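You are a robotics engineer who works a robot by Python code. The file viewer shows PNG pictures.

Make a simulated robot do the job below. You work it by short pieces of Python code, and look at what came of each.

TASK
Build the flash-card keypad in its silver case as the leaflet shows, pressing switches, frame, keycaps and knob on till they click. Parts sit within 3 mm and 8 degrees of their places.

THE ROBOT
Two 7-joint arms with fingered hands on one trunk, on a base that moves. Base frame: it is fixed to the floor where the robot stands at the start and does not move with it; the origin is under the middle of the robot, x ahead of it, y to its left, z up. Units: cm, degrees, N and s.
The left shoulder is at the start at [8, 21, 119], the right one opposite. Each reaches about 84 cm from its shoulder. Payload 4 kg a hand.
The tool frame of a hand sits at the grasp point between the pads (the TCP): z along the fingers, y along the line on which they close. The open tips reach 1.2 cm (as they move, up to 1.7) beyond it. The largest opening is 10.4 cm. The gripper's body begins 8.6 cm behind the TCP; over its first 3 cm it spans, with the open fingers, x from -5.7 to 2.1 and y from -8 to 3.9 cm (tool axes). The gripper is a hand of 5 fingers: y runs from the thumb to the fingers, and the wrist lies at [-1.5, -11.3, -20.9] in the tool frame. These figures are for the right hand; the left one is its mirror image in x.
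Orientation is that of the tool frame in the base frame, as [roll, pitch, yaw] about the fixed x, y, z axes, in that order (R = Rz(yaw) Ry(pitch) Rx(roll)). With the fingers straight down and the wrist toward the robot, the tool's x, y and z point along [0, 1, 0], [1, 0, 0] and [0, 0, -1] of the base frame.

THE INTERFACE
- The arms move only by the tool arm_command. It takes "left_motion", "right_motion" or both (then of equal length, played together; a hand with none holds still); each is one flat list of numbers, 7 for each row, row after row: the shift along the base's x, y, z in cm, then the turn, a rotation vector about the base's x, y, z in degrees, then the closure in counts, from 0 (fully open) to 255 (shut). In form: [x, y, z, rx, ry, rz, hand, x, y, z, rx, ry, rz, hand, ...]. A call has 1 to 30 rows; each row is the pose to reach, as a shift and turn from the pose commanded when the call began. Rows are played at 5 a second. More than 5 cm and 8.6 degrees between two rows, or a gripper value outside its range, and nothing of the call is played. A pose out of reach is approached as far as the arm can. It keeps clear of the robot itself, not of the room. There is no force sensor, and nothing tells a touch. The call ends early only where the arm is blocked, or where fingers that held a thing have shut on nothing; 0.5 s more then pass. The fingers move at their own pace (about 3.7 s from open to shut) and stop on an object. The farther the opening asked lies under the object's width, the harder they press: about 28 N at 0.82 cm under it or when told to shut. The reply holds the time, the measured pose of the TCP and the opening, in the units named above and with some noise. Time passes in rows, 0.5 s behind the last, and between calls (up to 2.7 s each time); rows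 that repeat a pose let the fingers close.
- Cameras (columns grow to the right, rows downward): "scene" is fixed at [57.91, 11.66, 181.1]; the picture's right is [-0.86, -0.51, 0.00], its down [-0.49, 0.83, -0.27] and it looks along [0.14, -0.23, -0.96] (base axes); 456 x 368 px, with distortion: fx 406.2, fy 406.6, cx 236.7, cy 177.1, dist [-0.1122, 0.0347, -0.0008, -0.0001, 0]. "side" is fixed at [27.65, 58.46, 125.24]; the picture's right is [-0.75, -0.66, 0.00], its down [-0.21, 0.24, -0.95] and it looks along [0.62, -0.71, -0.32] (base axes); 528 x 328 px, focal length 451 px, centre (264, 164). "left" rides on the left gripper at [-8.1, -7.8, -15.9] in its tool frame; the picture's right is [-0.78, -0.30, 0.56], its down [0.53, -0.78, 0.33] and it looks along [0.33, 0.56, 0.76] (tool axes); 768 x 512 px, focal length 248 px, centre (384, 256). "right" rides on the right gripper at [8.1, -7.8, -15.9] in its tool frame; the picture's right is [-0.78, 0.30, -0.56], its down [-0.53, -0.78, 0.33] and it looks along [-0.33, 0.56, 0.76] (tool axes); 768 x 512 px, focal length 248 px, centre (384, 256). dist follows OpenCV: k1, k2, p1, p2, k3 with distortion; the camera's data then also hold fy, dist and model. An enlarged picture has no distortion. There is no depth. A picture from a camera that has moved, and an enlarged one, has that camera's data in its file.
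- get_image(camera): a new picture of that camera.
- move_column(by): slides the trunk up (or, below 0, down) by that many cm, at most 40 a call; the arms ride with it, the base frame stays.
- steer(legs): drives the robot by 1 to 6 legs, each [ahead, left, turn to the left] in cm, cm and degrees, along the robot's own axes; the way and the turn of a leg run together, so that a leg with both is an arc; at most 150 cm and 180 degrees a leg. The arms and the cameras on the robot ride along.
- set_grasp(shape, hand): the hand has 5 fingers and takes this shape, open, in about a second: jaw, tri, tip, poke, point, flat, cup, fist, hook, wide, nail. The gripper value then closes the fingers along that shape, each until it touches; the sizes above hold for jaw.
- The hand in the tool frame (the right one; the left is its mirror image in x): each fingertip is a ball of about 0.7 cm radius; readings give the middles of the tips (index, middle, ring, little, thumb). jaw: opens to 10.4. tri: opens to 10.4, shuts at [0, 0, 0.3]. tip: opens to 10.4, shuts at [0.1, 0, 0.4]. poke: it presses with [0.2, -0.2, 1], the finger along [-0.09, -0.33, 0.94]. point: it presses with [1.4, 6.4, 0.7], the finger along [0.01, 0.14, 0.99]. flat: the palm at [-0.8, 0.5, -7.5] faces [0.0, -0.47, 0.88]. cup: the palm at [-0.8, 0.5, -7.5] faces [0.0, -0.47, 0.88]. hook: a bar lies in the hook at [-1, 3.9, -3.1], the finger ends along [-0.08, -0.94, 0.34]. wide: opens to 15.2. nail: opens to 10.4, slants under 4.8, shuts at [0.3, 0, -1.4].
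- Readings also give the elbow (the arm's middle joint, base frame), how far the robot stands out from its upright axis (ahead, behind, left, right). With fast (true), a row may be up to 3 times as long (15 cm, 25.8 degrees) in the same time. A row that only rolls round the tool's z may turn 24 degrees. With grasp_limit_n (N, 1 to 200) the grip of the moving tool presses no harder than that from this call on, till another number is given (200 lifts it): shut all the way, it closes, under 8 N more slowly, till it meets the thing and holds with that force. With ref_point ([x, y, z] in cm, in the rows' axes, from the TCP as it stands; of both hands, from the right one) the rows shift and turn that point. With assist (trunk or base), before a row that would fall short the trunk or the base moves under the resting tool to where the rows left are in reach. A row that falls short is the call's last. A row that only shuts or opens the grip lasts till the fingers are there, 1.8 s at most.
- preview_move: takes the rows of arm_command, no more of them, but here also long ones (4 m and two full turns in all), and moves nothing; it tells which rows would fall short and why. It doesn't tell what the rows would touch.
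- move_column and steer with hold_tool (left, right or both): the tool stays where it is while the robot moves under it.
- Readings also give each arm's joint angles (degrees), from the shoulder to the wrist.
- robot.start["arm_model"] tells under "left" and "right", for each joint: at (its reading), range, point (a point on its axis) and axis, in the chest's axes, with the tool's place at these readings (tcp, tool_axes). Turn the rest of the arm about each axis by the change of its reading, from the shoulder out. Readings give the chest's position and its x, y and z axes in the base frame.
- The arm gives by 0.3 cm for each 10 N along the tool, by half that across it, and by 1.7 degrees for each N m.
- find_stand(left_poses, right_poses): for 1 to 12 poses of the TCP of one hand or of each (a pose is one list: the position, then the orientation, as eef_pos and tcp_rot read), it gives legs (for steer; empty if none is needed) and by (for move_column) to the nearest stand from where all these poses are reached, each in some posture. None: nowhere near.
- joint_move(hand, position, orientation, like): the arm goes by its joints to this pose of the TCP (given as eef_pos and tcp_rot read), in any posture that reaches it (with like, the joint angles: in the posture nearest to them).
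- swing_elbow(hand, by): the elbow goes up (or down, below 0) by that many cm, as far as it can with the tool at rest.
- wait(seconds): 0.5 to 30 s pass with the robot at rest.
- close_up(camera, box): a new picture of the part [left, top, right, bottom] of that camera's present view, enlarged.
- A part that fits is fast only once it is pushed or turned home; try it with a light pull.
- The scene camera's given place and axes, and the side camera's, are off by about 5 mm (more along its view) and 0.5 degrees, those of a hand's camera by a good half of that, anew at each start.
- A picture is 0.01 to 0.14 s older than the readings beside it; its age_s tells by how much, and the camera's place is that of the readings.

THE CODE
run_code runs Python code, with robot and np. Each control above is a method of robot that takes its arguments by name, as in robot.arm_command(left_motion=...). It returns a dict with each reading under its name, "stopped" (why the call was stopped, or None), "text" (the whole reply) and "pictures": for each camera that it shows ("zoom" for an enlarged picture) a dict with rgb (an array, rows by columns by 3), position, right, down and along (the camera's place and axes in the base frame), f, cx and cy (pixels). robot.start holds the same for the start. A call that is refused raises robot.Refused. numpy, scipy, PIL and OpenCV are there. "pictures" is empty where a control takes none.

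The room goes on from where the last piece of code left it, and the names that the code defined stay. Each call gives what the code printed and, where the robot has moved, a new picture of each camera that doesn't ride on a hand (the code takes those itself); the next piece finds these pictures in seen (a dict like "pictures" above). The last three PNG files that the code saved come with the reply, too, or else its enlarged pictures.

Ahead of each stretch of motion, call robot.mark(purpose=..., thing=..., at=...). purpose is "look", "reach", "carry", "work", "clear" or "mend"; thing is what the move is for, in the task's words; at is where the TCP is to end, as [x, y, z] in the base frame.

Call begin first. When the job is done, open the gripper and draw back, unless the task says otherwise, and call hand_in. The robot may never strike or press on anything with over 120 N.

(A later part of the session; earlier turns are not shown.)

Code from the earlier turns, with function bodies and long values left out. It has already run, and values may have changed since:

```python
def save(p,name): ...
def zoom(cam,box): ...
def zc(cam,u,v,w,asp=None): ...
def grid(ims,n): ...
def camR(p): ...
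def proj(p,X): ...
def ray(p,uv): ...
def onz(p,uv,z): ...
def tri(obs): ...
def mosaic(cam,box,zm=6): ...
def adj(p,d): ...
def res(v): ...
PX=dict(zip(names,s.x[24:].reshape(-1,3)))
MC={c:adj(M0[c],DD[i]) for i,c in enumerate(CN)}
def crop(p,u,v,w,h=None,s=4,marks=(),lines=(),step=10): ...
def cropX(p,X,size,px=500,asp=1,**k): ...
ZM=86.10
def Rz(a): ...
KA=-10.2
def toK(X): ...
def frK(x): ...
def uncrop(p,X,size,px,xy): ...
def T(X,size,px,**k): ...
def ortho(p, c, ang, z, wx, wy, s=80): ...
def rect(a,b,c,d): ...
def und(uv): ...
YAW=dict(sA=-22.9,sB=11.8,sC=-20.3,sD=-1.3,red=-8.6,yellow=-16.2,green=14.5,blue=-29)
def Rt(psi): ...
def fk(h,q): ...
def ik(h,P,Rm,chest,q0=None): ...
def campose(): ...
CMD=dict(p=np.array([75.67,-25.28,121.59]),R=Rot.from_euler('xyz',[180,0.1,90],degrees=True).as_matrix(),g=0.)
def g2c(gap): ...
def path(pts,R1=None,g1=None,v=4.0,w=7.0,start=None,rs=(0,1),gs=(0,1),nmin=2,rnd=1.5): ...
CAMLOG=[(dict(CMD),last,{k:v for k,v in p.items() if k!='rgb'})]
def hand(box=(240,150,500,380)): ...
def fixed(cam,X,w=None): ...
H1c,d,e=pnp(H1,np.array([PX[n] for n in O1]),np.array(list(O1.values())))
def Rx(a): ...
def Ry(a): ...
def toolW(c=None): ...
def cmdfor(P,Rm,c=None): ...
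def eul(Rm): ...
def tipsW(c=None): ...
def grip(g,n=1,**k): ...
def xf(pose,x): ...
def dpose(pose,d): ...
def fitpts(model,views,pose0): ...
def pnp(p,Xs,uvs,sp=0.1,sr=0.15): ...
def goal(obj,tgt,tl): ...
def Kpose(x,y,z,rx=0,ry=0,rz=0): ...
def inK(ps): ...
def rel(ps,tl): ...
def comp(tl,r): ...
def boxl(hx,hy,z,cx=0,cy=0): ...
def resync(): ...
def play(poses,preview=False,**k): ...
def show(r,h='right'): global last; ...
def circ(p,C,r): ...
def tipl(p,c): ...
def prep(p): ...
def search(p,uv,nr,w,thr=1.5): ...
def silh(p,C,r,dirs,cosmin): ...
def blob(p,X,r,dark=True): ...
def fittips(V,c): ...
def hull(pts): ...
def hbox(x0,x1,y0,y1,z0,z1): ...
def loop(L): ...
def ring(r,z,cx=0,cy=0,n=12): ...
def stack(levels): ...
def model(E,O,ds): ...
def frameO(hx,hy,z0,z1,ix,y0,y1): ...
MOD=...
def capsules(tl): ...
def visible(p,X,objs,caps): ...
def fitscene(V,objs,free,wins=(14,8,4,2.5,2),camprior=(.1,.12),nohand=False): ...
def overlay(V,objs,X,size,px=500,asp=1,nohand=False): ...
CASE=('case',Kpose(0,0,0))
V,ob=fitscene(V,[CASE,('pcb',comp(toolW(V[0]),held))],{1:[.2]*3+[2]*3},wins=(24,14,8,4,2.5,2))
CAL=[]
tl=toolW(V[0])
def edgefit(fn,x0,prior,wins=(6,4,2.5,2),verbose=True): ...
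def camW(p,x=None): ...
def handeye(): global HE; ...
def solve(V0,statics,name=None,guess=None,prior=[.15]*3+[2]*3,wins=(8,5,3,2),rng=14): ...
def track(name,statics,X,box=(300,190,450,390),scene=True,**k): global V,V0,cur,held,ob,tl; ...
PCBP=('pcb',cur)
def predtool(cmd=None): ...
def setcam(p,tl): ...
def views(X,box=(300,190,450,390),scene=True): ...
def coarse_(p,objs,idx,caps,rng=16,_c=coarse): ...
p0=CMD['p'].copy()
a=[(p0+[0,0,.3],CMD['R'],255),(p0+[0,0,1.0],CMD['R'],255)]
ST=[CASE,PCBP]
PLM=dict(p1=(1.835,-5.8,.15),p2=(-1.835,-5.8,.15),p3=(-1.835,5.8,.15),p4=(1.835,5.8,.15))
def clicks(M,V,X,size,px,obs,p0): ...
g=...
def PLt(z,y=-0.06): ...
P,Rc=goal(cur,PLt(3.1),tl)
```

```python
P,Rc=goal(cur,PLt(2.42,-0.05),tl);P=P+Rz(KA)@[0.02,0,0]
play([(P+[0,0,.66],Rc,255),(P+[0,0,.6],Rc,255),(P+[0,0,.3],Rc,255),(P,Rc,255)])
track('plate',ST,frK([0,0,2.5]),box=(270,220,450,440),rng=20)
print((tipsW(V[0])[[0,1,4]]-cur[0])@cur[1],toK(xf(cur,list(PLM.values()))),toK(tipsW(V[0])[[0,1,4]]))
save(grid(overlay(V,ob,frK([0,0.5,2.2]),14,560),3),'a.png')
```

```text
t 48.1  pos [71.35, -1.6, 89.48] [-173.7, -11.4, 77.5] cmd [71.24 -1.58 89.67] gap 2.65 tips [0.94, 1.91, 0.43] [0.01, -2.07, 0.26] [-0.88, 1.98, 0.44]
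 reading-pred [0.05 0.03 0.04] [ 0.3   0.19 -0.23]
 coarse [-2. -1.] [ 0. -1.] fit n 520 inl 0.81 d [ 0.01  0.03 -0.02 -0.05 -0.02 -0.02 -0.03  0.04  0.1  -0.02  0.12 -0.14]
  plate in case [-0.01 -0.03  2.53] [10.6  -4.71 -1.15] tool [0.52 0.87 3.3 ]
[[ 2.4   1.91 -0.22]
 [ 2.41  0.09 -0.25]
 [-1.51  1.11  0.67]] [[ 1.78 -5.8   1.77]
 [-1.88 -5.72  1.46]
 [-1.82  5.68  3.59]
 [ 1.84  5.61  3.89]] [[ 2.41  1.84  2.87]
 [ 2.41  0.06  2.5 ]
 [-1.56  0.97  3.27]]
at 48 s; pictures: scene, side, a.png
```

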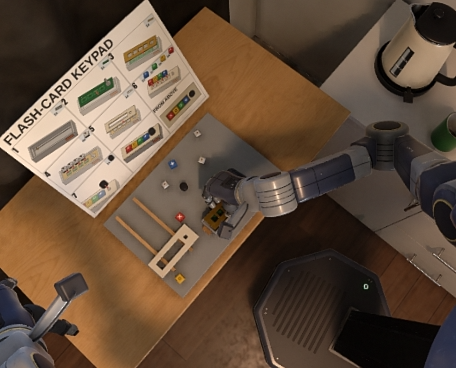

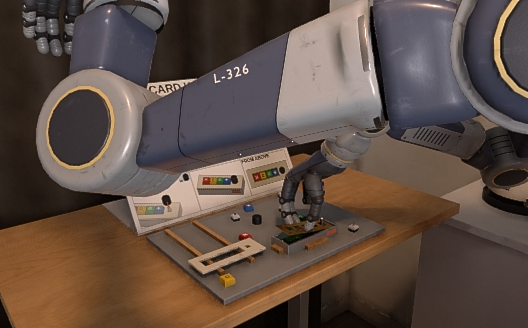

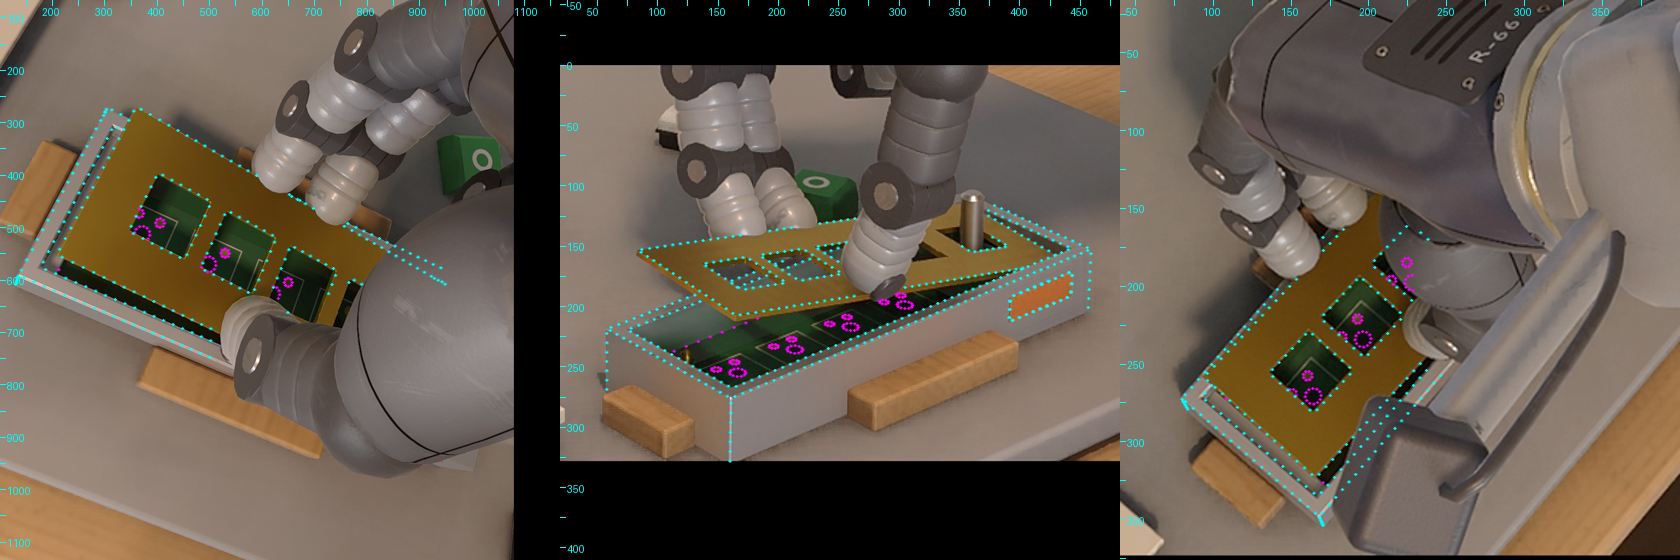

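```python
robot.mark(purpose='clear',thing='switch plate',at=[float(x) for x in tl[0]+[0,0,2]])
play([(CMD['p'],CMD['R'],g2c(3.9)),(CMD['p'],CMD['R'],g2c(4.5)),(CMD['p']+[0,0,.1],CMD['R'],g2c(5.0))])
track('plate',[CASE],frK([0,0,1.5]),box=(270,220,450,440),rng=20,guess=Kpose(0,0,1.11))
save(grid(overlay(V,ob,frK([0,0.5,1.7]),14,620),3),'a.png')
```

```text
t 50.1  pos [71.35, -1.47, 89.6] [-173.7, -11.4, 77.5] cmd [71.24 -1.58 89.77] gap 4.9 tips [0.95, 3.23, 0.38] [-0.09, -3.19, 0.28] [-0.95, 3.22, 0.45]
 reading-pred [ 0.05  0.05 -0.  ] [ 0.23  0.1  -0.13]
 coarse [-2. -3.] [1. 4.] fit n 437 inl 0.67 d [-0.02  0.03  0.03  0.01 -0.08  0.04  0.    0.07  0.01 -0.47 -1.76  0.09]
  plate in case [-0.05  0.03  1.11] [-0.15 -1.82  0.1 ] tool [0.5  0.87 3.43]
at 50 s; pictures: scene, side, a.png
```

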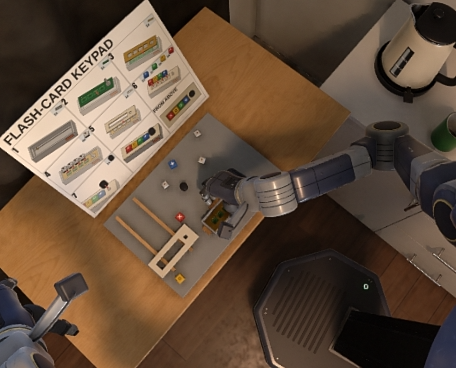

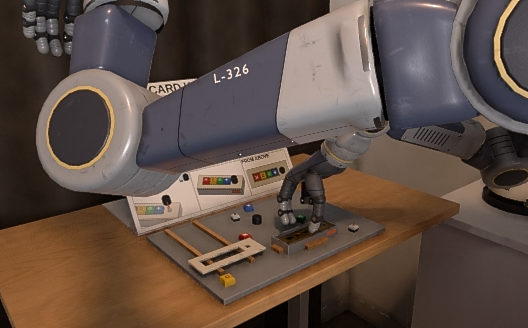

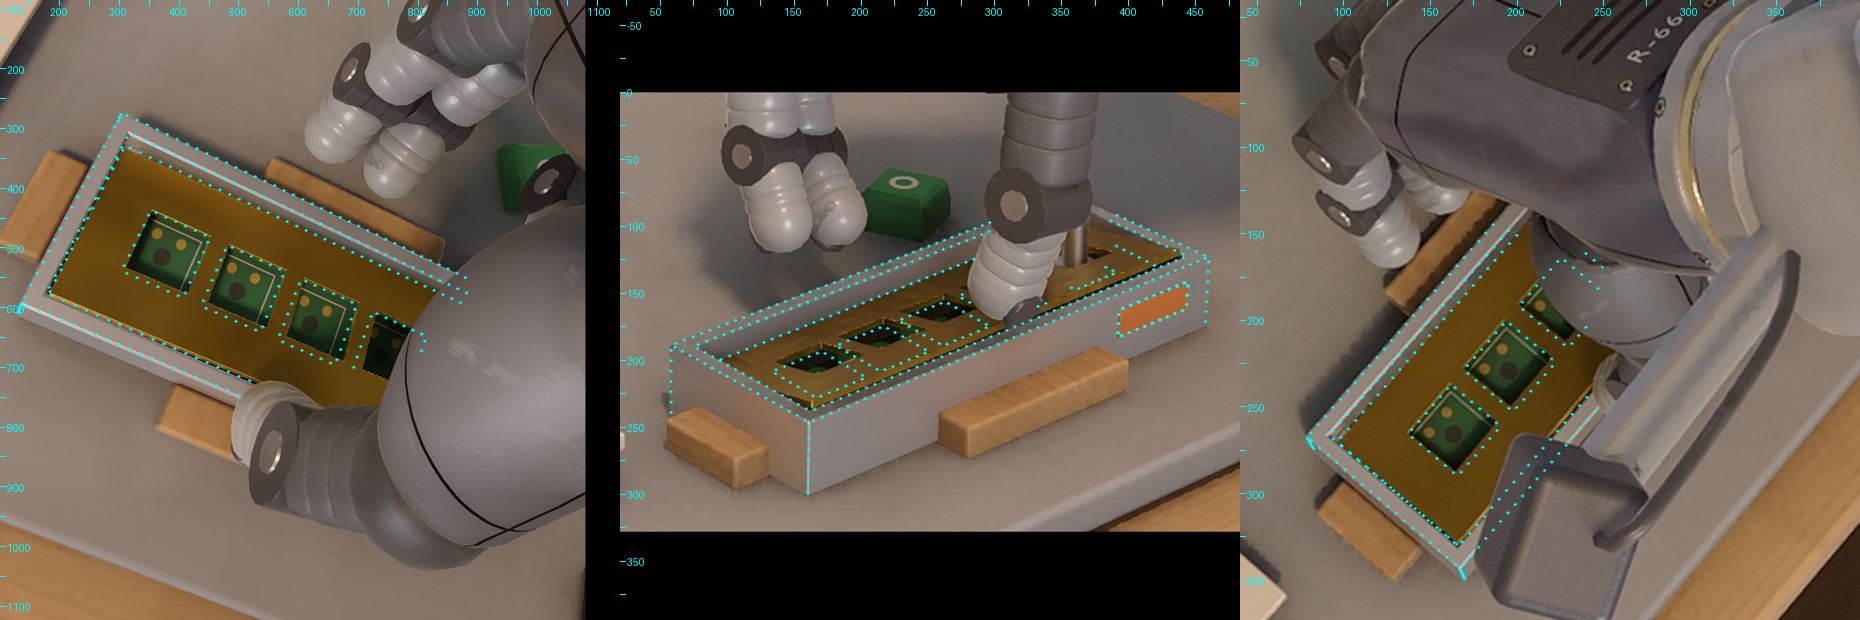

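```python
CAL.pop()
track('plate',[CASE],frK([0,0,1.5]),box=(270,220,450,440),rng=20,guess=Kpose(-0.1,0,1.45,ry=10.5))
print(toK(xf(cur,list(PLM.values()))),toK(tipsW(V[0])[[0,1,4]]))
save(grid([cropX(p,frK([0,0,1.7]),15,950,.6) for p in V[:2]],2),'a.png')
save(grid(overlay(V,ob,frK([0,0.5,1.7]),14,500,.7),3),'b.png')
```

```text
reading-pred [ 0.05  0.05 -0.  ] [ 0.23  0.1  -0.13]
 coarse [-2. -3.] [ 2. -1.] fit n 580 inl 0.79 d [-0.02  0.03  0.02  0.03 -0.08  0.04  0.04  0.06  0.03  0.18 -0.33  0.8 ]
  plate in case [-0.05  0.04  1.49] [ 0.23 10.2   0.84] tool [0.5  0.87 3.42]
[[ 1.86 -5.73  1.29]
 [-1.75 -5.78  1.94]
 [-1.91  5.82  1.99]
 [ 1.7   5.87  1.34]] [[ 3.71  1.82  2.9 ]
 [ 3.62 -0.03  2.46]
 [-2.7   0.89  3.46]]
at 50 s; pictures: a.png, b.png
```

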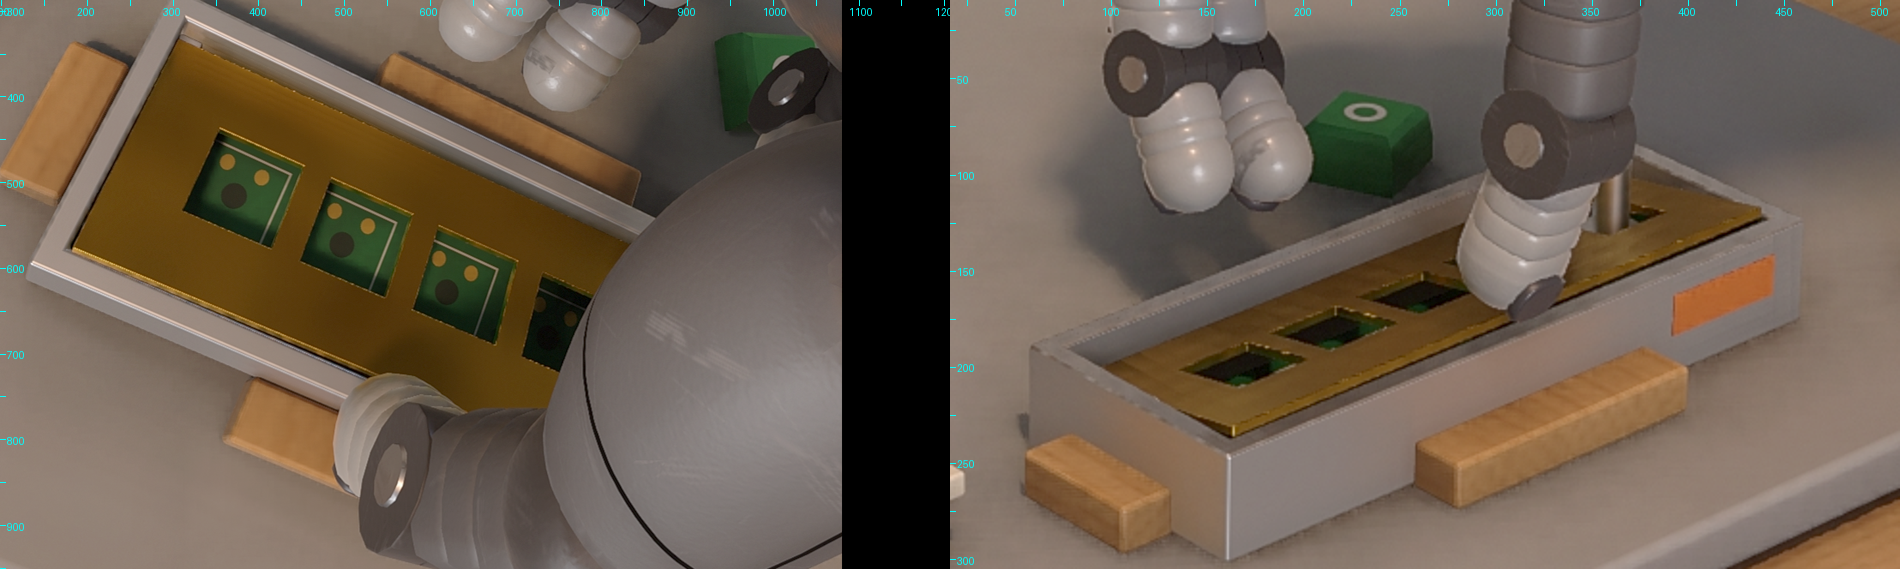

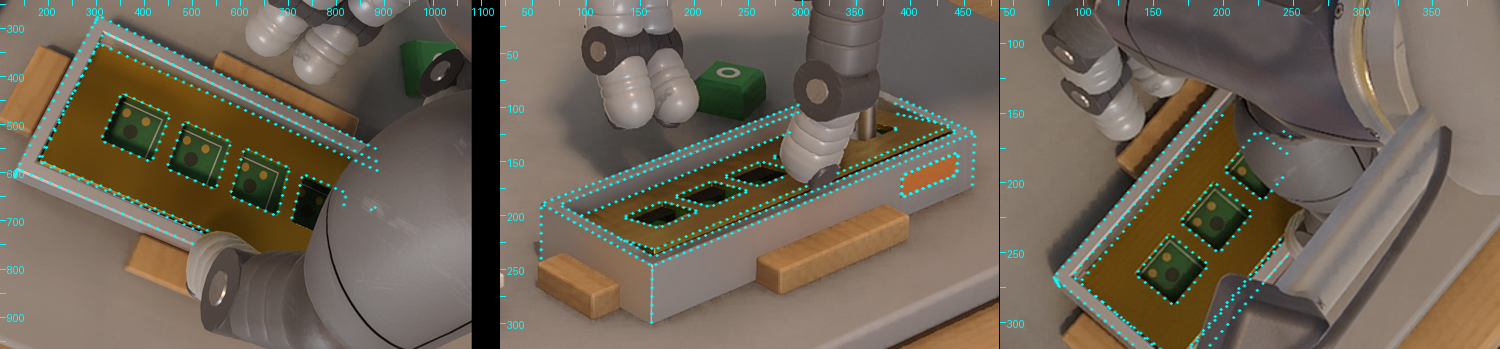

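```python
th=np.array(last['right_fingertips'][4]);Rg=Rt(KA)
def at_tip(xK,tip,Rg,c=None): return cmdfor(frK(xK)-Rg@tip,Rg,c or V[0])
P1,Rc=at_tip([-2.85,4.5,2.9],th,Rg);P2,_=at_tip([-2.7,4.5,2.58],th,Rg);P3,_=at_tip([-2.13,4.42,2.58],th,Rg)
robot.mark(purpose='mend',thing='switch plate',at=[float(x) for x in frK([-2.13,4.42,2.58])-Rg@th])
a=path([P1,P2],Rc,v=1.5,w=5,rnd=.3,rs=(0,.85))
play(a+path([P3],start=a[-1],v=.22))
track('plate',[CASE],frK([0,0,1.5]),box=(290,230,470,450),rng=20,guess=Kpose(0,0,1.11))
print(toK(xf(cur,list(PLM.values()))),toK(tipsW(V[0])[[0,1,4]]))
save(grid(overlay(V,ob,frK([0,0.5,1.7]),14,620,.8),3),'b.png')
```

```text
t 51.9  pos [72.48, 2.06, 89.14] [-179.9, -0.5, 79.8] cmd [72.43  1.9  89.2 ] gap 4.9 tips [0.95, 3.23, 0.38] [-0.09, -3.19, 0.28] [-0.95, 3.22, 0.45]
 reading-pred [ 0.13 -0.01  0.1 ] [0.14 0.11 0.08]
 coarse [0. 1.] [12.  7.] fit n 263 inl 0.72 d [ 0.01  0.    0.02  0.05  0.   -0.01  0.05  0.05 -0.03 -0.19  0.53 -0.04]
  plate in case [ 0.01 -0.13  1.14] [-0.28  0.49 -0.04] tool [1.09 4.54 2.89]
[[ 1.85 -5.93  1.31]
 [-1.82 -5.93  1.34]
 [-1.82  5.67  1.28]
 [ 1.85  5.67  1.25]] [[ 4.32  5.49  2.51]
 [ 4.31  3.59  2.44]
 [-2.1   4.45  2.61]]
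at 52 s; pictures: scene, side, b.png
```

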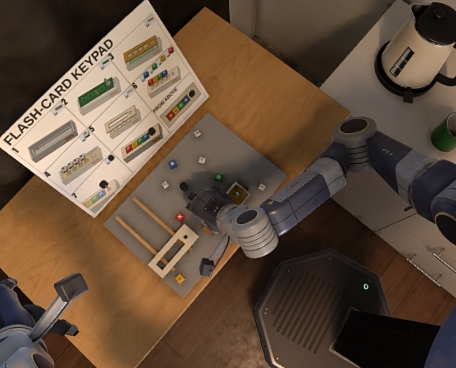

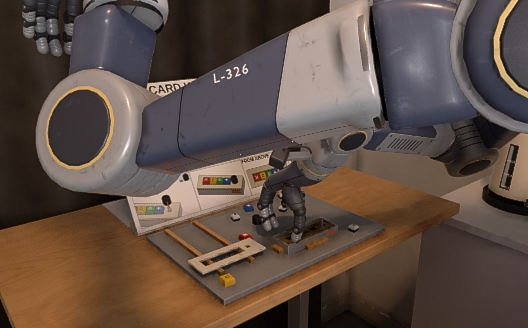

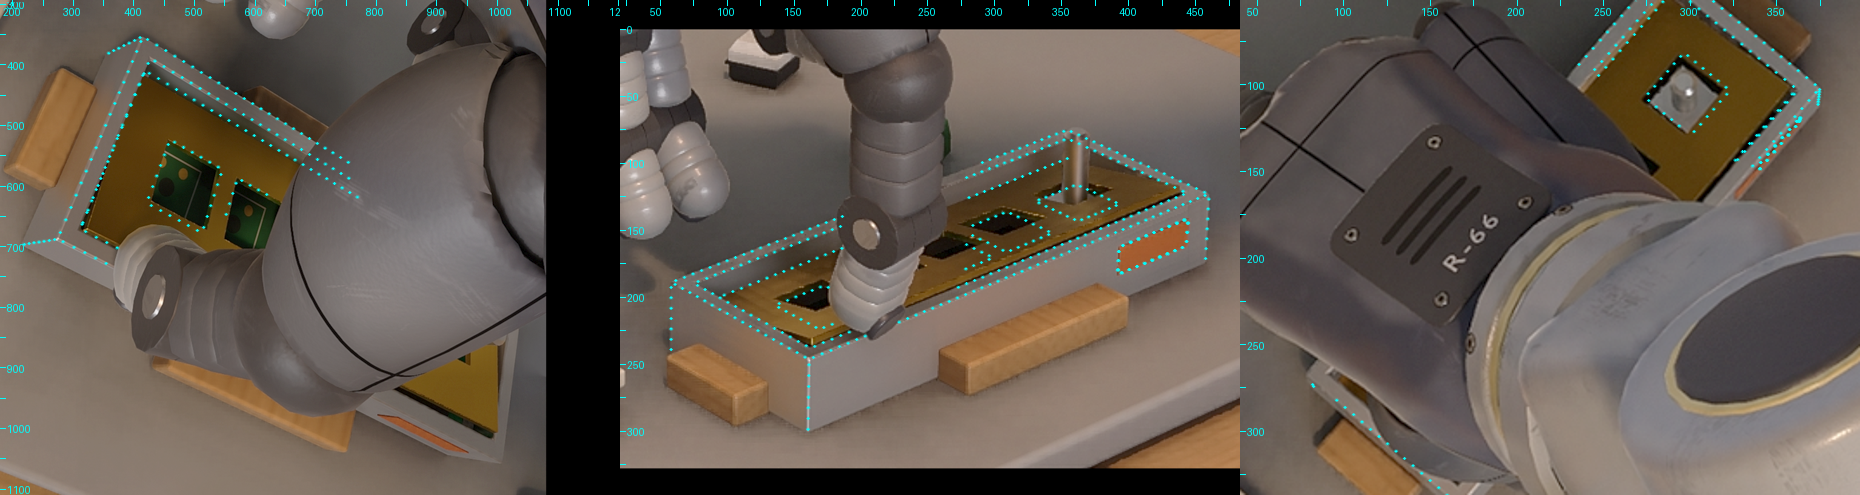

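```python
CAL.pop()
track('plate',[CASE],frK([0,0,1.5]),box=(290,230,470,450),rng=20,guess=Kpose(0,0,1.48,ry=10.2))
print(toK(xf(cur,list(PLM.values()))),toK(tipsW(V[0])[[0,1,4]]))
save(grid([cropX(V[0],frK([-.5,4.8,1.7]),6,600),cropX(V[1],frK([-1.5,4.8,1.9]),5,600),cropX(V[1],frK([-.5,-4.5,1.9]),5,600),cropX(V[0],frK([-1.5,-4.8,1.7]),5,600),cropX(V[2],frK([0,-4,1.7]),6.5,600)]+overlay(V[:1],ob,frK([-.5,4.8,1.7]),6,600),3),'b.png')
```

```text
reading-pred [ 0.13 -0.01  0.1 ] [0.14 0.11 0.08]
 coarse [0. 1.] [-3.  6.] fit n 350 inl 0.78 d [-0.   -0.01  0.02  0.07 -0.02  0.01  0.02  0.01 -0.01 -0.05 -2.44  0.87]
  plate in case [-0.06  0.    1.42] [0.37 7.79 0.93] tool [1.09 4.53 2.89]
[[ 1.87 -5.77  1.29]
 [-1.76 -5.83  1.78]
 [-1.94  5.77  1.86]
 [ 1.69  5.83  1.36]] [[ 4.32  5.49  2.51]
 [ 4.31  3.59  2.43]
 [-2.1   4.44  2.61]]
at 52 s; pictures: b.png
```

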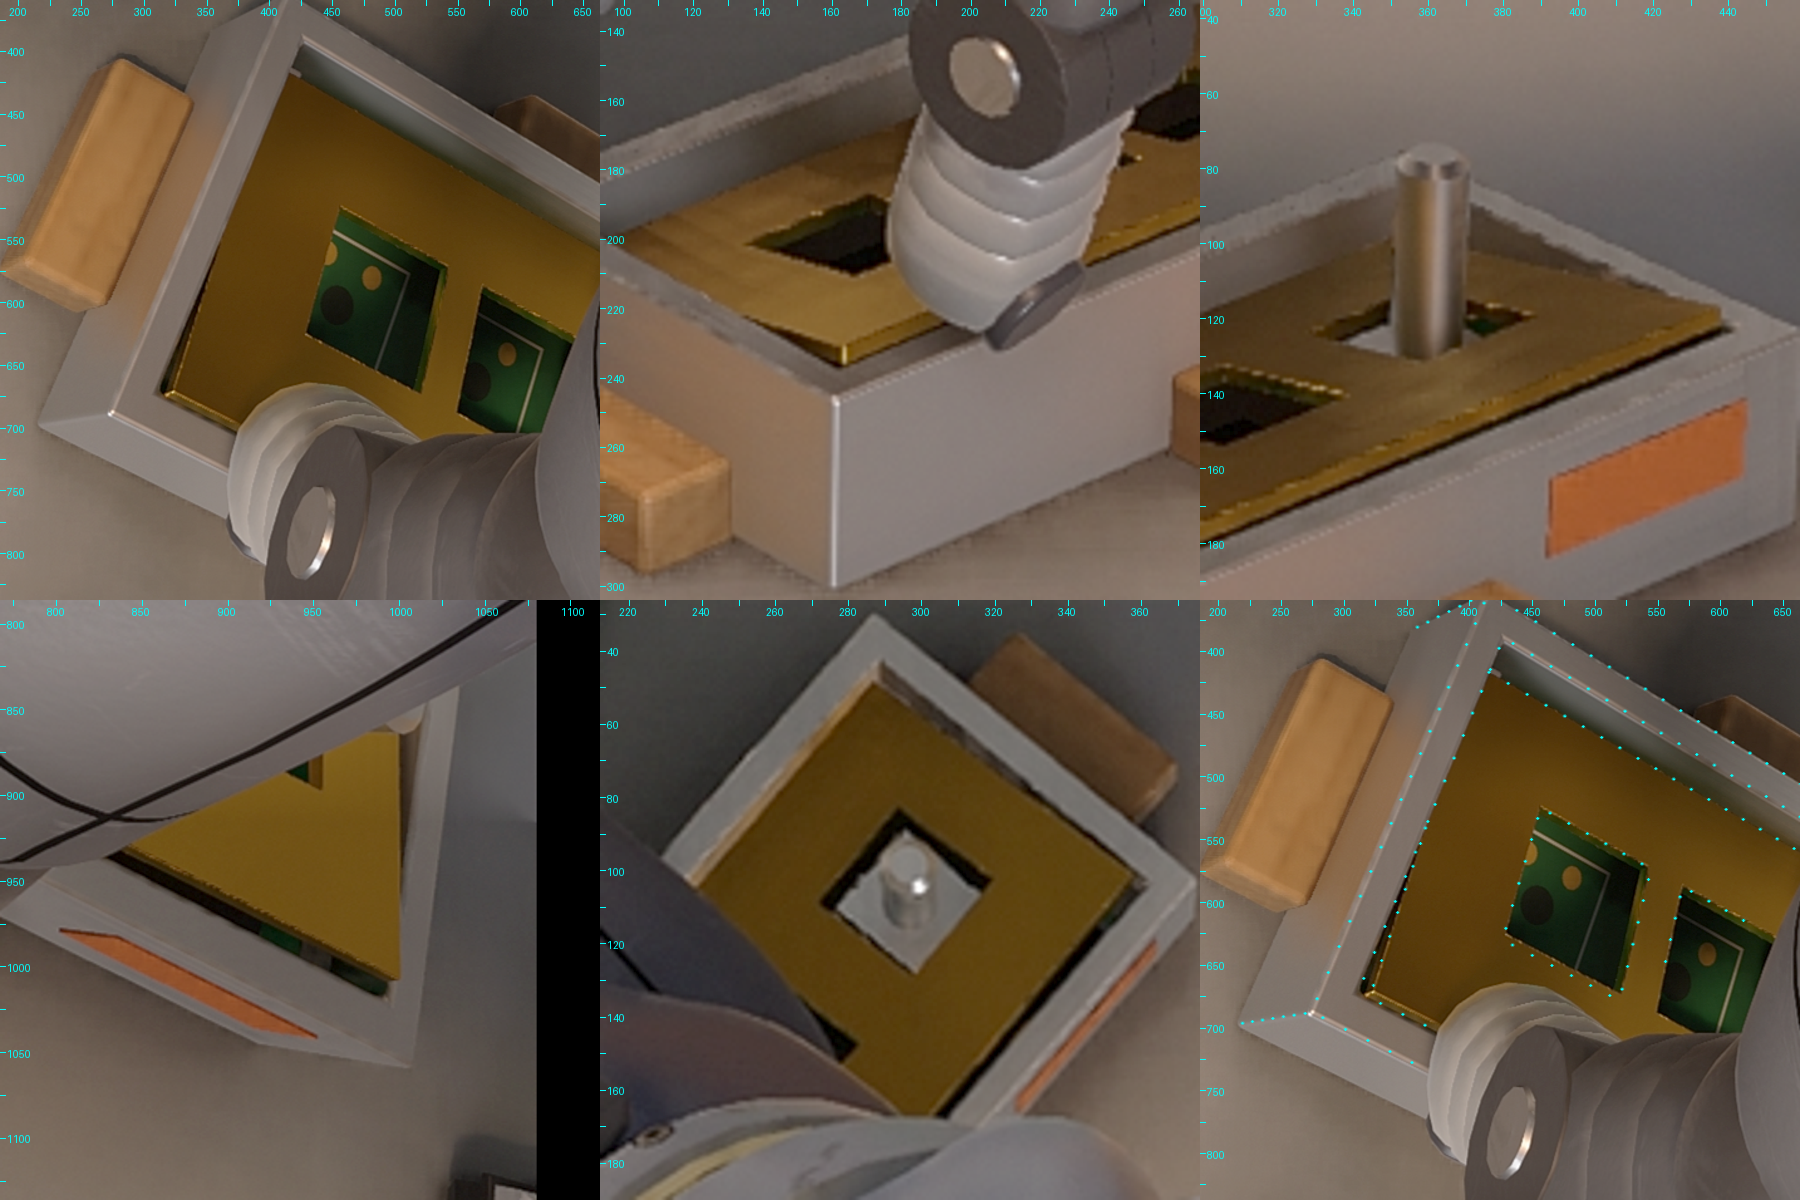

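```python
p0=CMD['p'].copy();K=Rz(KA)
play([(p0+K@[0.05,0,-.1],CMD['R'],CMD['g']),(p0+K@[0.2,0,-.14],CMD['R'],CMD['g']),(p0+K@[0.42,0,-.16],CMD['R'],CMD['g'])])
track('plate',[CASE],frK([0,0,1.5]),box=(290,230,470,450),rng=10,guess=Kpose(0,0,1.11))
print(toK(xf(cur,list(PLM.values()))),toK(tipsW(V[0])[[0,1,4]]))
save(grid(overlay(V,ob,frK([0,0.5,1.7]),14,620,.8),3),'b.png')
```

```text
t 52.9  pos [72.83, 1.83, 89.07] [-179.8, -0.3, 79.8] cmd [72.85  1.83 89.04] gap 5.14 tips [0.95, 3.23, 0.38] [-0.04, -3.45, 0.33] [-0.95, 3.22, 0.45]
 reading-pred [0.14 0.02 0.08] [-0.08  0.18 -0.  ]
 coarse [ 0. -6.] [-1.  1.] fit n 304 inl 0.79 d [-0.06  0.11  0.07 -0.11 -0.01  0.13 -0.    0.05  0.06  0.12 -0.08  0.42]
  plate in case [-0.02  0.06  1.16] [ 0.14 -0.05  0.42] tool [1.42 4.57 2.8 ]
[[ 1.85 -5.73  1.3 ]
 [-1.82 -5.76  1.3 ]
 [-1.9   5.84  1.32]
 [ 1.77  5.87  1.33]] [[ 4.64  5.53  2.41]
 [ 4.64  3.63  2.34]
 [-2.03  4.52  2.47]]
at 53 s; pictures: scene, side, b.png
```

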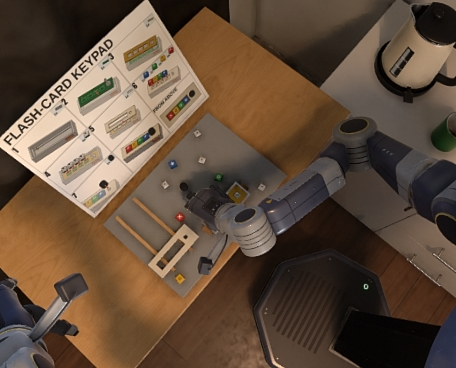

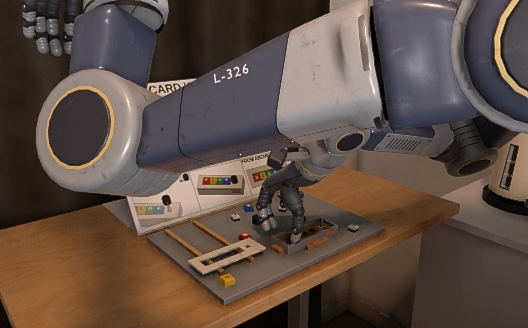

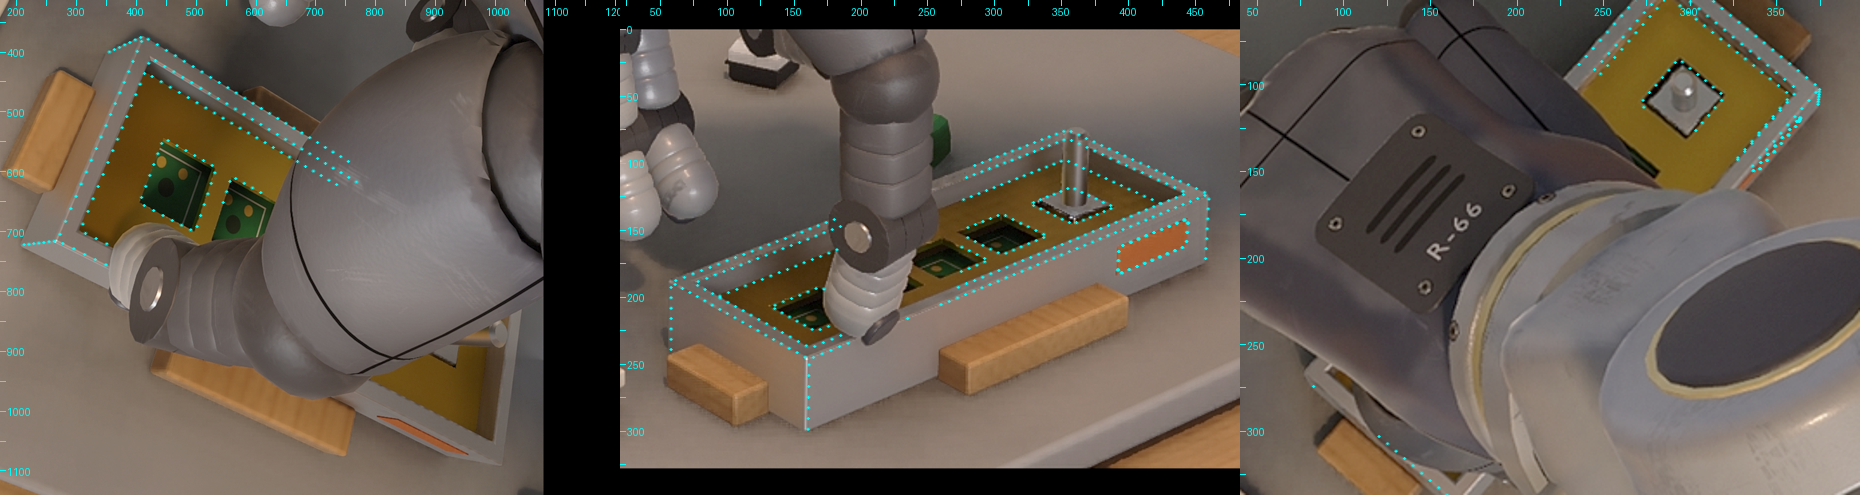

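```python
PLATE=('plate',cur)
E,O=stack([(.66,0),(.70,.12),(.70,.5),(.78,.5),(.78,.6),(.735,.6),(.735,.88),(.56,1.16)])
cr=np.array([(.2,.06),(.06,.06),(.06,.2),(-.06,.2),(-.06,.06),(-.2,.06),(-.2,-.06),(-.06,-.06),(-.06,-.2),(.06,-.2),(.06,-.06),(.2,-.06),(.2,.06)])
MOD['sw']=model(E+loop(np.c_[cr,np.full(13,1.52)]),O+[hbox(-.2,.2,-.2,.2,1.1,1.52)],0.12)
E,O=stack([(.9,0),(.9,.35),(.83,.85),(.72,1.05)]);MOD['cap']=model(E,O,0.12)
OBJ={n:('sw' if n[0]=='s' else 'cap',(np.r_[PX[n][:2],ZM],Rz(YAW[n]))) for n in YAW}
robot.mark(purpose='clear',thing='switch plate',at=[float(x) for x in tl[0]+[-.4,0,3]])
play(path([CMD['p']+K@[-.35,0,.5],CMD['p']+K@[-.6,-.5,3]],v=1.5,rnd=.3))
Pg=OBJ['sD'][1][0]+[0,0,1.22]
robot.mark(purpose='reach',thing='switch',at=[float(x) for x in Pg])
show(robot.set_grasp(shape='tip',hand='right'));CMD['g']=0.
P,Rc=cmdfor(Pg+[0,0,1.7],Rt(YAW['sD'])@Rx(-2),setcam(V[0],predtool()[0]))
play(path([P+[0,0,2.6],P],Rc,g2c(2.6),v=3,rnd=2.5))
track(None,[OBJ['sD'],CASE],Pg,box=(250,180,420,370))
print((tipsW(V[0])[[0,4]]-OBJ['sD'][1][0])@OBJ['sD'][1][1])
save(grid(overlay(V[:2],ob,Pg-[0,0,.5],3.2,450)+overlay([H1c],[OBJ['sC']],PX['sC']-[0,0,.7],3.2,450,nohand=True)+overlay([H1c],[OBJ['blue']],PX['blue']-[0,0,.5],3.4,450,nohand=True),4),'a.png')
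save(grid(overlay(V[:1],ob,Pg+[2,3,0],14,600),1),'b.png')
```

```text
t 53.9  pos [71.98, 1.38, 91.99] [-180.0, -0.3, 79.8] cmd [72.17  1.44 92.04] gap 4.98 tips [0.95, 3.23, 0.38] [-0.03, -3.26, 0.29] [-0.95, 3.22, 0.45]
t 54.8  pos [72.14, 1.41, 91.85] [-179.8, -0.3, 79.9] cmd [72.17  1.44 92.04] gap 9.0 tips [0.15, 5.78, 0.26] [0.05, -5.74, 0.21] 
t 58.2  pos [65.86, -11.26, 89.12] [178.0, -0.2, 88.5] cmd [ 65.81 -11.17  89.17] gap 2.68 tips [0.05, 1.7, 0.41] [0.01, -2.12, 0.28] 
 reading-pred [ 0.05 -0.06 -0.15] [ 0.08  0.09 -0.2 ]
 coarse [-2. -2.] None fit n 405 inl 0.59 d [ 0.07 -0.06 -0.13  0.02 -0.02  0.05]
  tool [ 65.5  -11.23  88.81] [178.02  -0.09  88.56] in case [-3.08 -9.57  2.71]
[[ 1.82 -0.07  2.35]
 [-2.01 -0.11  2.35]]
at 58 s; pictures: scene, side, a.png, b.png
```

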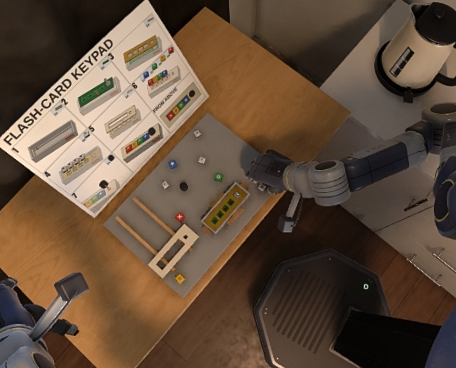

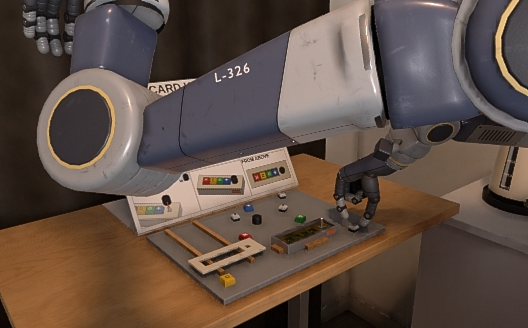

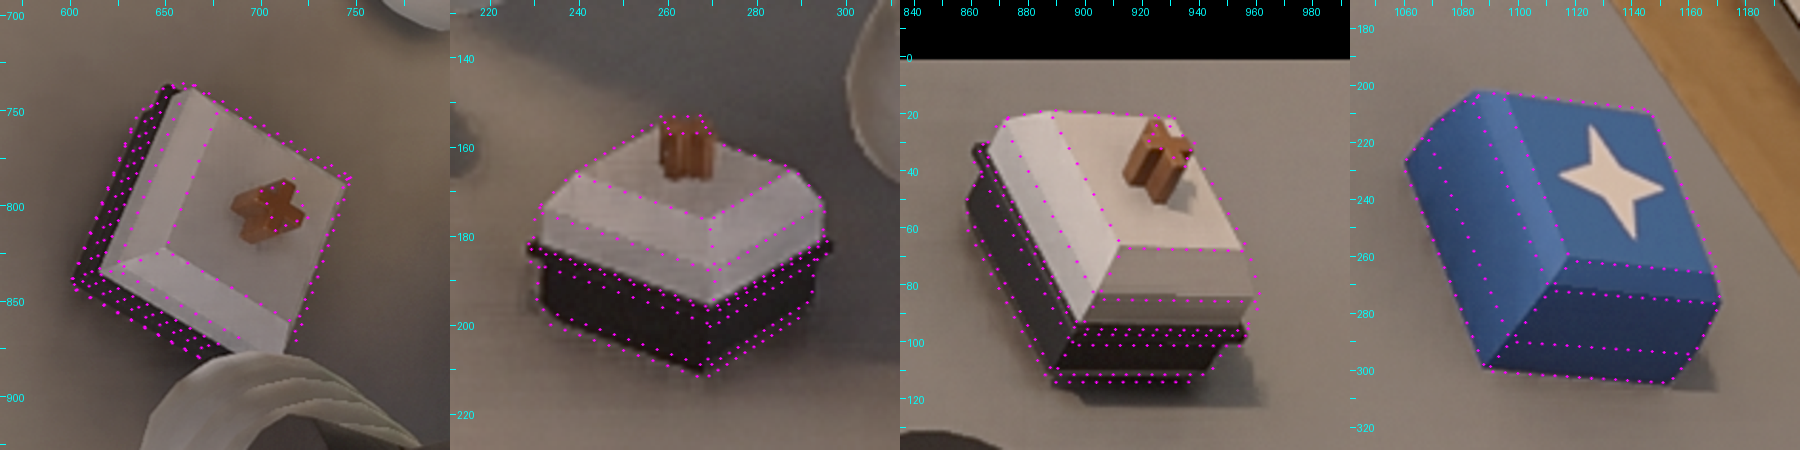

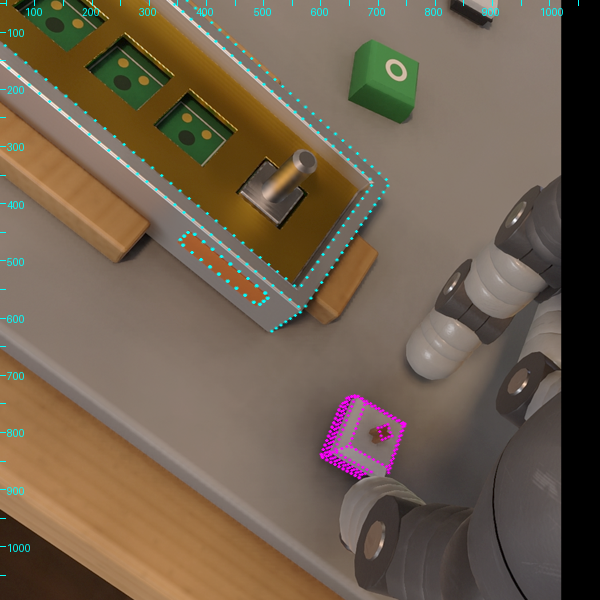

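```python
def swmodel(d):
    hb,z0,hf,zf,hu,hs,zs,ht,zt,zc,a,b=d
    Ls=[boxl(h,h,z) for h,z in[(hb,z0),(hf,zf),(hu,zf),(hs,zs),(ht,zt)]];E=sum([loop(L) for L in Ls],[])+[(Ls[3][i],Ls[4][i]) for i in range(4)]+[(Ls[2][i],Ls[3][i]) for i in range(4)]
    cr=np.array([(a,b),(b,b),(b,a),(-b,a),(-b,b),(-a,b),(-a,-b),(-b,-b),(-b,-a),(b,-a),(b,-b),(a,-b),(a,b)]);E+=loop(np.c_[cr,np.full(13,zc)])
    P=[];T=[]
    for k,(p,q) in enumerate(E):
        n=9 if k<20 else (3 if k<28 else 2)
        for t in(np.arange(n)+.5)/n:P.append(p+(q-p)*t);T.append((q-p)/np.linalg.norm(q-p))
    return np.array(P),np.array(T)
d0=np.array([.66,0.02,.78,.62,.735,.735,.89,.56,1.17,1.52,.2,.06])
Vs=[(V[0],['sD']),(H1c,['sA','sB','sC','sD']),(MC['side'],['sA','sB','sC','sD']),(MC['scene'],['sA','sB','sC','sD']),(MC['right'],['sA','sB','sC','sD']),(MC['left'],['sA','sB','sC','sD'])]
SN=['sA','sB','sC','sD'];P0,_=swmodel(d0+[.03,0,.01,0,.01,.01,0,0,0,0,0,0])
vis={(j,n):visible(p,xf(OBJ[n][1],P0),[OBJ[n]],capsules(tl) if j==0 else []) for j,(p,ns) in enumerate(Vs) for n in ns}
for p,_ in Vs: prep(p)
def fn(x):
    P,T=swmodel(d0+x[:12]);o=[]
    for (j,n),v in vis.items():
        k=12+3*SN.index(n);ps=dpose(OBJ[n][1],np.r_[x[k:k+2],0,0,0,x[k+2]]);p=adj(Vs[j][0],np.r_[x[24:27],0,0,0]) if j==0 else Vs[j][0]
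        uv=proj(p,xf(ps,P[v]));tg=proj(p,xf(ps,P[v]+.01*T[v]))-uv;tg/=np.linalg.norm(tg,axis=1,keepdims=True);o.append((p,uv,tg[:,::-1]*[1,-1]))
    return o
np.set_printoptions(precision=3)
x=edgefit(fn,np.zeros(27),[.05]*12+[.05,.05,2]*4+[.1]*3,wins=(4,3,2,2),verbose=False);print(d0+x[:12],x[12:])
np.set_printoptions(precision=2)
SWD=d0+x[:12];P,T=swmodel(SWD);hb,z0,hf,zf,hu,hs,zs,ht,zt,zc_,a,b=SWD
MOD['sw']=dict(P=P,T=T,O=stack([(hb,z0),(.69,.15),(.69,zf-.1),(hf,zf-.1),(hf,zf),(hu,zf),(hs,zs),(ht,zt)])[1]+[hbox(-a,a,-a,a,1.1,zc_)])
for i,n in enumerate(SN): OBJ[n]=('sw',dpose(OBJ[n][1],np.r_[x[12+3*i:14+3*i],0,0,0,x[14+3*i]]))
CAL.pop();V0=views(frK([0,0,1.5]),box=(150,90,420,370));V0[0]=setcam(V0[0],tl)
V,ob=fitscene(V0,[OBJ['sD'],OBJ['green'],OBJ['sB'],CASE,PLATE],{3:[.1,.1,.01,.05,.05,1],4:[.1,.1,.05,.3,.3,1]},wins=(8,5,3,2,2))
CAL.append((CAMLOG[-1],{k:V[0][k] for k in('position','right','down','along')}));tl=toolW(V[0])
print(inK(ob[3][1]),inK(ob[4][1]));print((tipsW(V[0])[[0,4]]-OBJ['sD'][1][0])@OBJ['sD'][1][1])
save(grid(overlay(V,ob,frK([0,-0.5,1.5]),15,650,.8),3),'b.png')
```

```text
[0.651 0.043 0.712 0.61  0.711 0.707 0.896 0.545 1.165 1.496 0.2   0.063] [ 0.025 -0.014 -2.9    0.002 -0.003  0.545 -0.009  0.011 -0.618 -0.009 -0.014 -1.999 -0.029  0.015  0.096]
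 reading-pred [ 0.05 -0.06 -0.15] [ 0.08  0.09 -0.2 ]
 fit n 2084 inl 0.76 d [-0.04  0.02  0.09  0.02 -0.05 -0.07  0.03  0.    0.01 -0.   -0.   -0.35  0.06 -0.02 -0.02 -0.13  0.22 -0.5 ]
(array([0.03, 0.01, 0.01]), array([-0.  , -0.  , -0.35])) (array([0.04, 0.04, 1.14]), array([-0.03,  0.14, -0.08]))
[[ 1.79  0.01  2.45]
 [-2.03 -0.15  2.44]]
at 58 s; pictures: b.png
```

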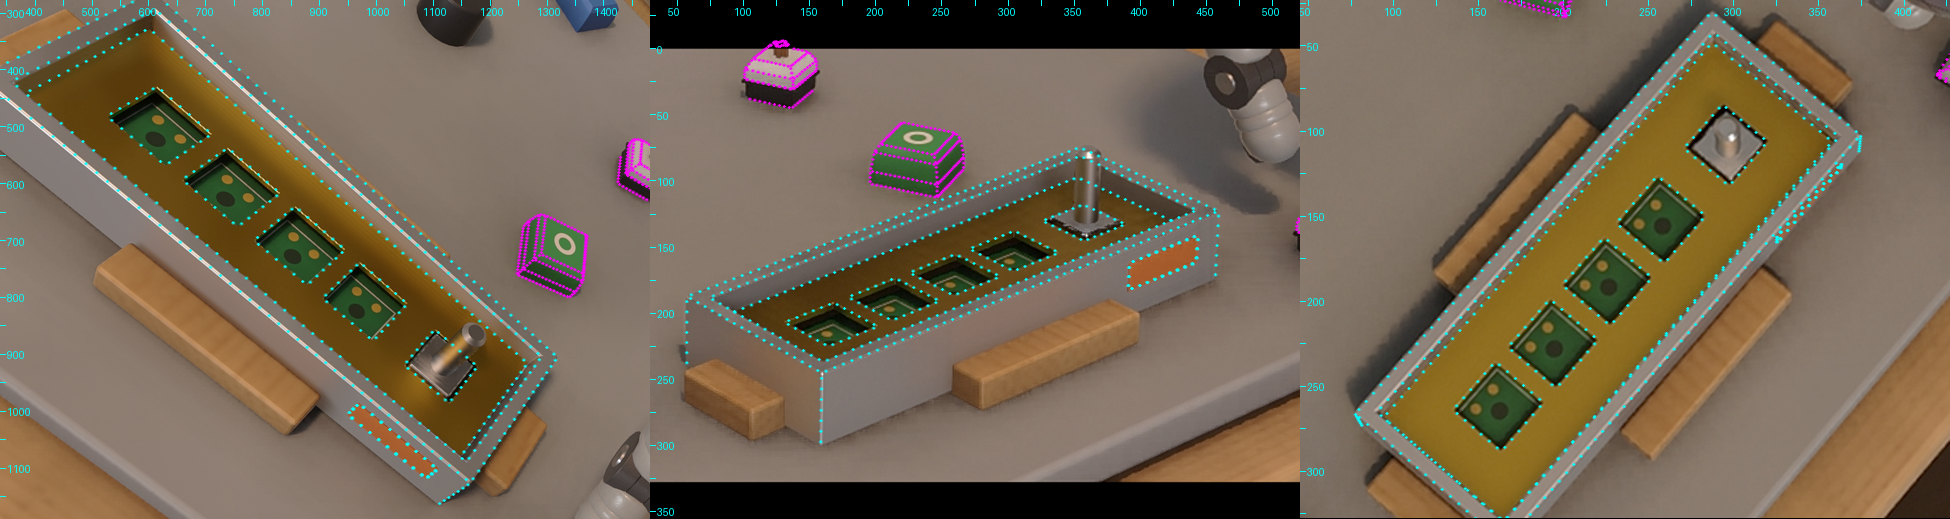

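```python
CASE=ob[3];PLATE=ob[4]
for n in SN: OBJ[n]=('sw',(np.r_[PX[n][:2],ZM],Rz(YAW[n])))
d0=SWD.copy();d0[2]=.775;Vs[0]=(V[0],['sD','sB']);P0,_=swmodel(d0+[.005,0,.005,.005,.005,.005,0,0,0,0,0,0]);hf=.775
MOD['sw']['O']=stack([(hb,z0),(.69,.15),(.69,zf-.1),(hf,zf-.1),(hf,zf),(hu,zf),(hs,zs),(ht,zt)])[1]+[hbox(-a,a,-a,a,1.1,zc_)]
vis={(j,n):visible(p,xf(OBJ[n][1],P0),[OBJ[n]],capsules(tl) if j==0 else []) for j,(p,ns) in enumerate(Vs) for n in ns}
np.set_printoptions(precision=3)
x=edgefit(fn,np.zeros(27),[.03,.03,.001]+[.03]*9+[.05,.05,2]*4+[.05]*3,wins=(3,2,2,2),verbose=False);print(d0+x[:12],x[12:])
np.set_printoptions(precision=2)
SWD=d0+x[:12];MOD['sw']['P'],MOD['sw']['T']=swmodel(SWD);hb,z0,hf,zf,hu,hs,zs,ht,zt,zc_,a,b=SWD
MOD['sw']['O']=stack([(hb,z0),(.69,.15),(.69,zf-.1),(hf,zf-.1),(hf,zf),(hu,zf),(hs,zs),(ht,zt)])[1]+[hbox(-a,a,-a,a,1.1,zc_)]
for i,n in enumerate(SN): OBJ[n]=('sw',dpose(OBJ[n][1],np.r_[x[12+3*i:14+3*i],0,0,0,x[14+3*i]]))
save(grid(overlay([V[0],H1c],[OBJ['sD']],PX['sD']-[0,0,.7],3.2,450,nohand=True)+overlay([H1c,MC['scene']],[OBJ['sA']],PX['sA']-[0,0,.7],3,450,nohand=True),4),'a.png')
```

```text
[0.64  0.03  0.774 0.623 0.715 0.707 0.895 0.545 1.164 1.495 0.201 0.063] [ 0.029 -0.015 -2.833  0.002 -0.003  0.472 -0.007  0.009 -0.698 -0.009 -0.014 -2.059  0.008 -0.006 -0.005]
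at 58 s; pictures: a.png
```

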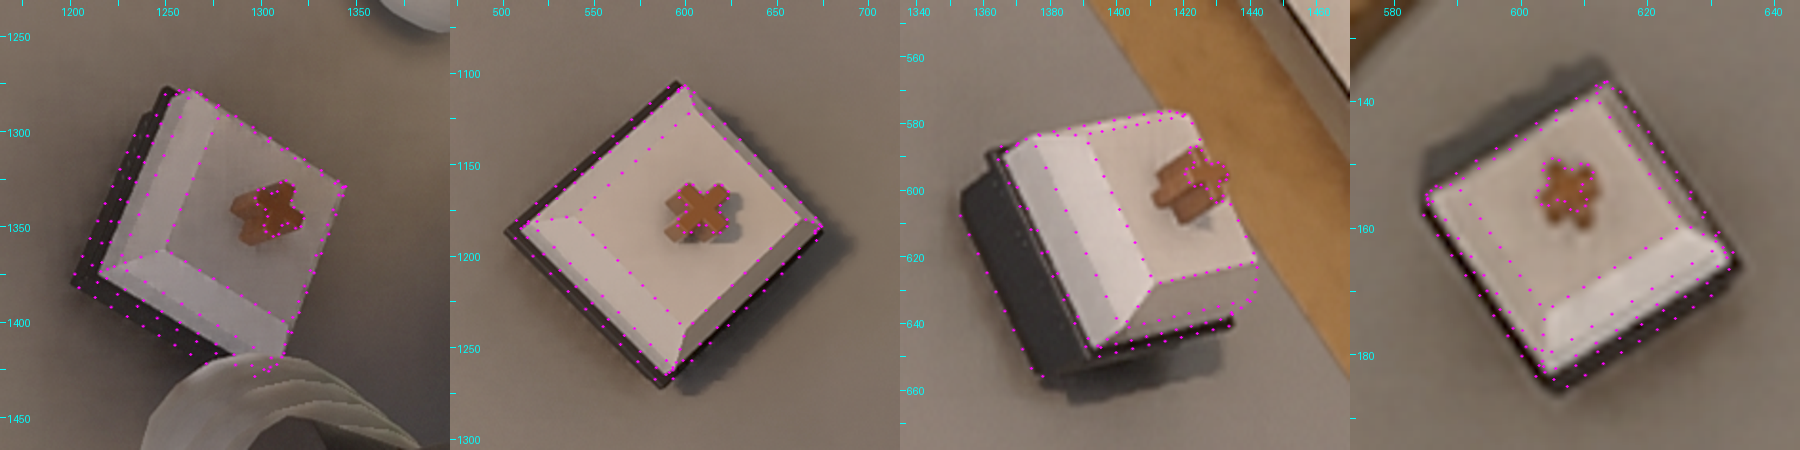

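```python
def yawof(ps): return np.degrees(np.arctan2(ps[1][1,0],ps[1][0,0]))
def pickpose(n,zc,tilt=-2.5):
    ps=OBJ[n][1];Rg=Rt(yawof(ps))@Rx(tilt);return ps[0]+[0,0,zc]-Rg@[0.04,-0.15,0.35],Rg
def inobj(): print('  tips in part',((tipsW(V[0])[[0,4]]-cur[0])@cur[1]).ravel())
BX=(300,230,440,370)
P,Rc=cmdfor(*pickpose('sD',0.86),V[0])
play(path([P+[0,0,.9],P],Rc,v=.7,rs=(0,.6))+[(P,Rc,255)]*2,grasp_limit_n=5)
track('sw',[],OBJ['sD'][1][0]+[0,0,1],box=BX,guess=OBJ['sD'][1],rng=20,prior=[.15]*3+[4]*3);CAL.pop()
print((cur[0]-OBJ['sD'][1][0])@cur[1],eul(OBJ['sD'][1][1].T@cur[1]));inobj()
save(grid(overlay(V,ob,cur[0]+[0,0,.9],5,450),3),'a.png')
```

```text
t 61.0  pos [65.86, -11.16, 87.61] [177.4, 0.0, 87.1] cmd [ 65.87 -11.12  87.59] gap 0.88 tips [0.06, 1.22, 0.46] [0.06, -1.17, 0.3] 
 reading-pred [0.08 0.09 0.08] [-0.12 -0.11  0.58]
 coarse [0. 0.] [ -1. -15.] fit n 293 inl 0.86 d [ 0.01 -0.08  0.04 -0.04 -0.01  0.01  0.07 -0.16 -0.07  0.04  0.6   1.44]
  sw in case [-2.99 -9.49 -0.  ] [0.01 0.6  8.28] tool [-3.03 -9.58  1.27]
[ 0.22 -0.05  0.  ] [0.01 0.6  1.44]
  tips in part [ 1.17 -0.04  0.88 -1.22  0.01  0.91]
at 61 s; pictures: scene, side, a.png
```

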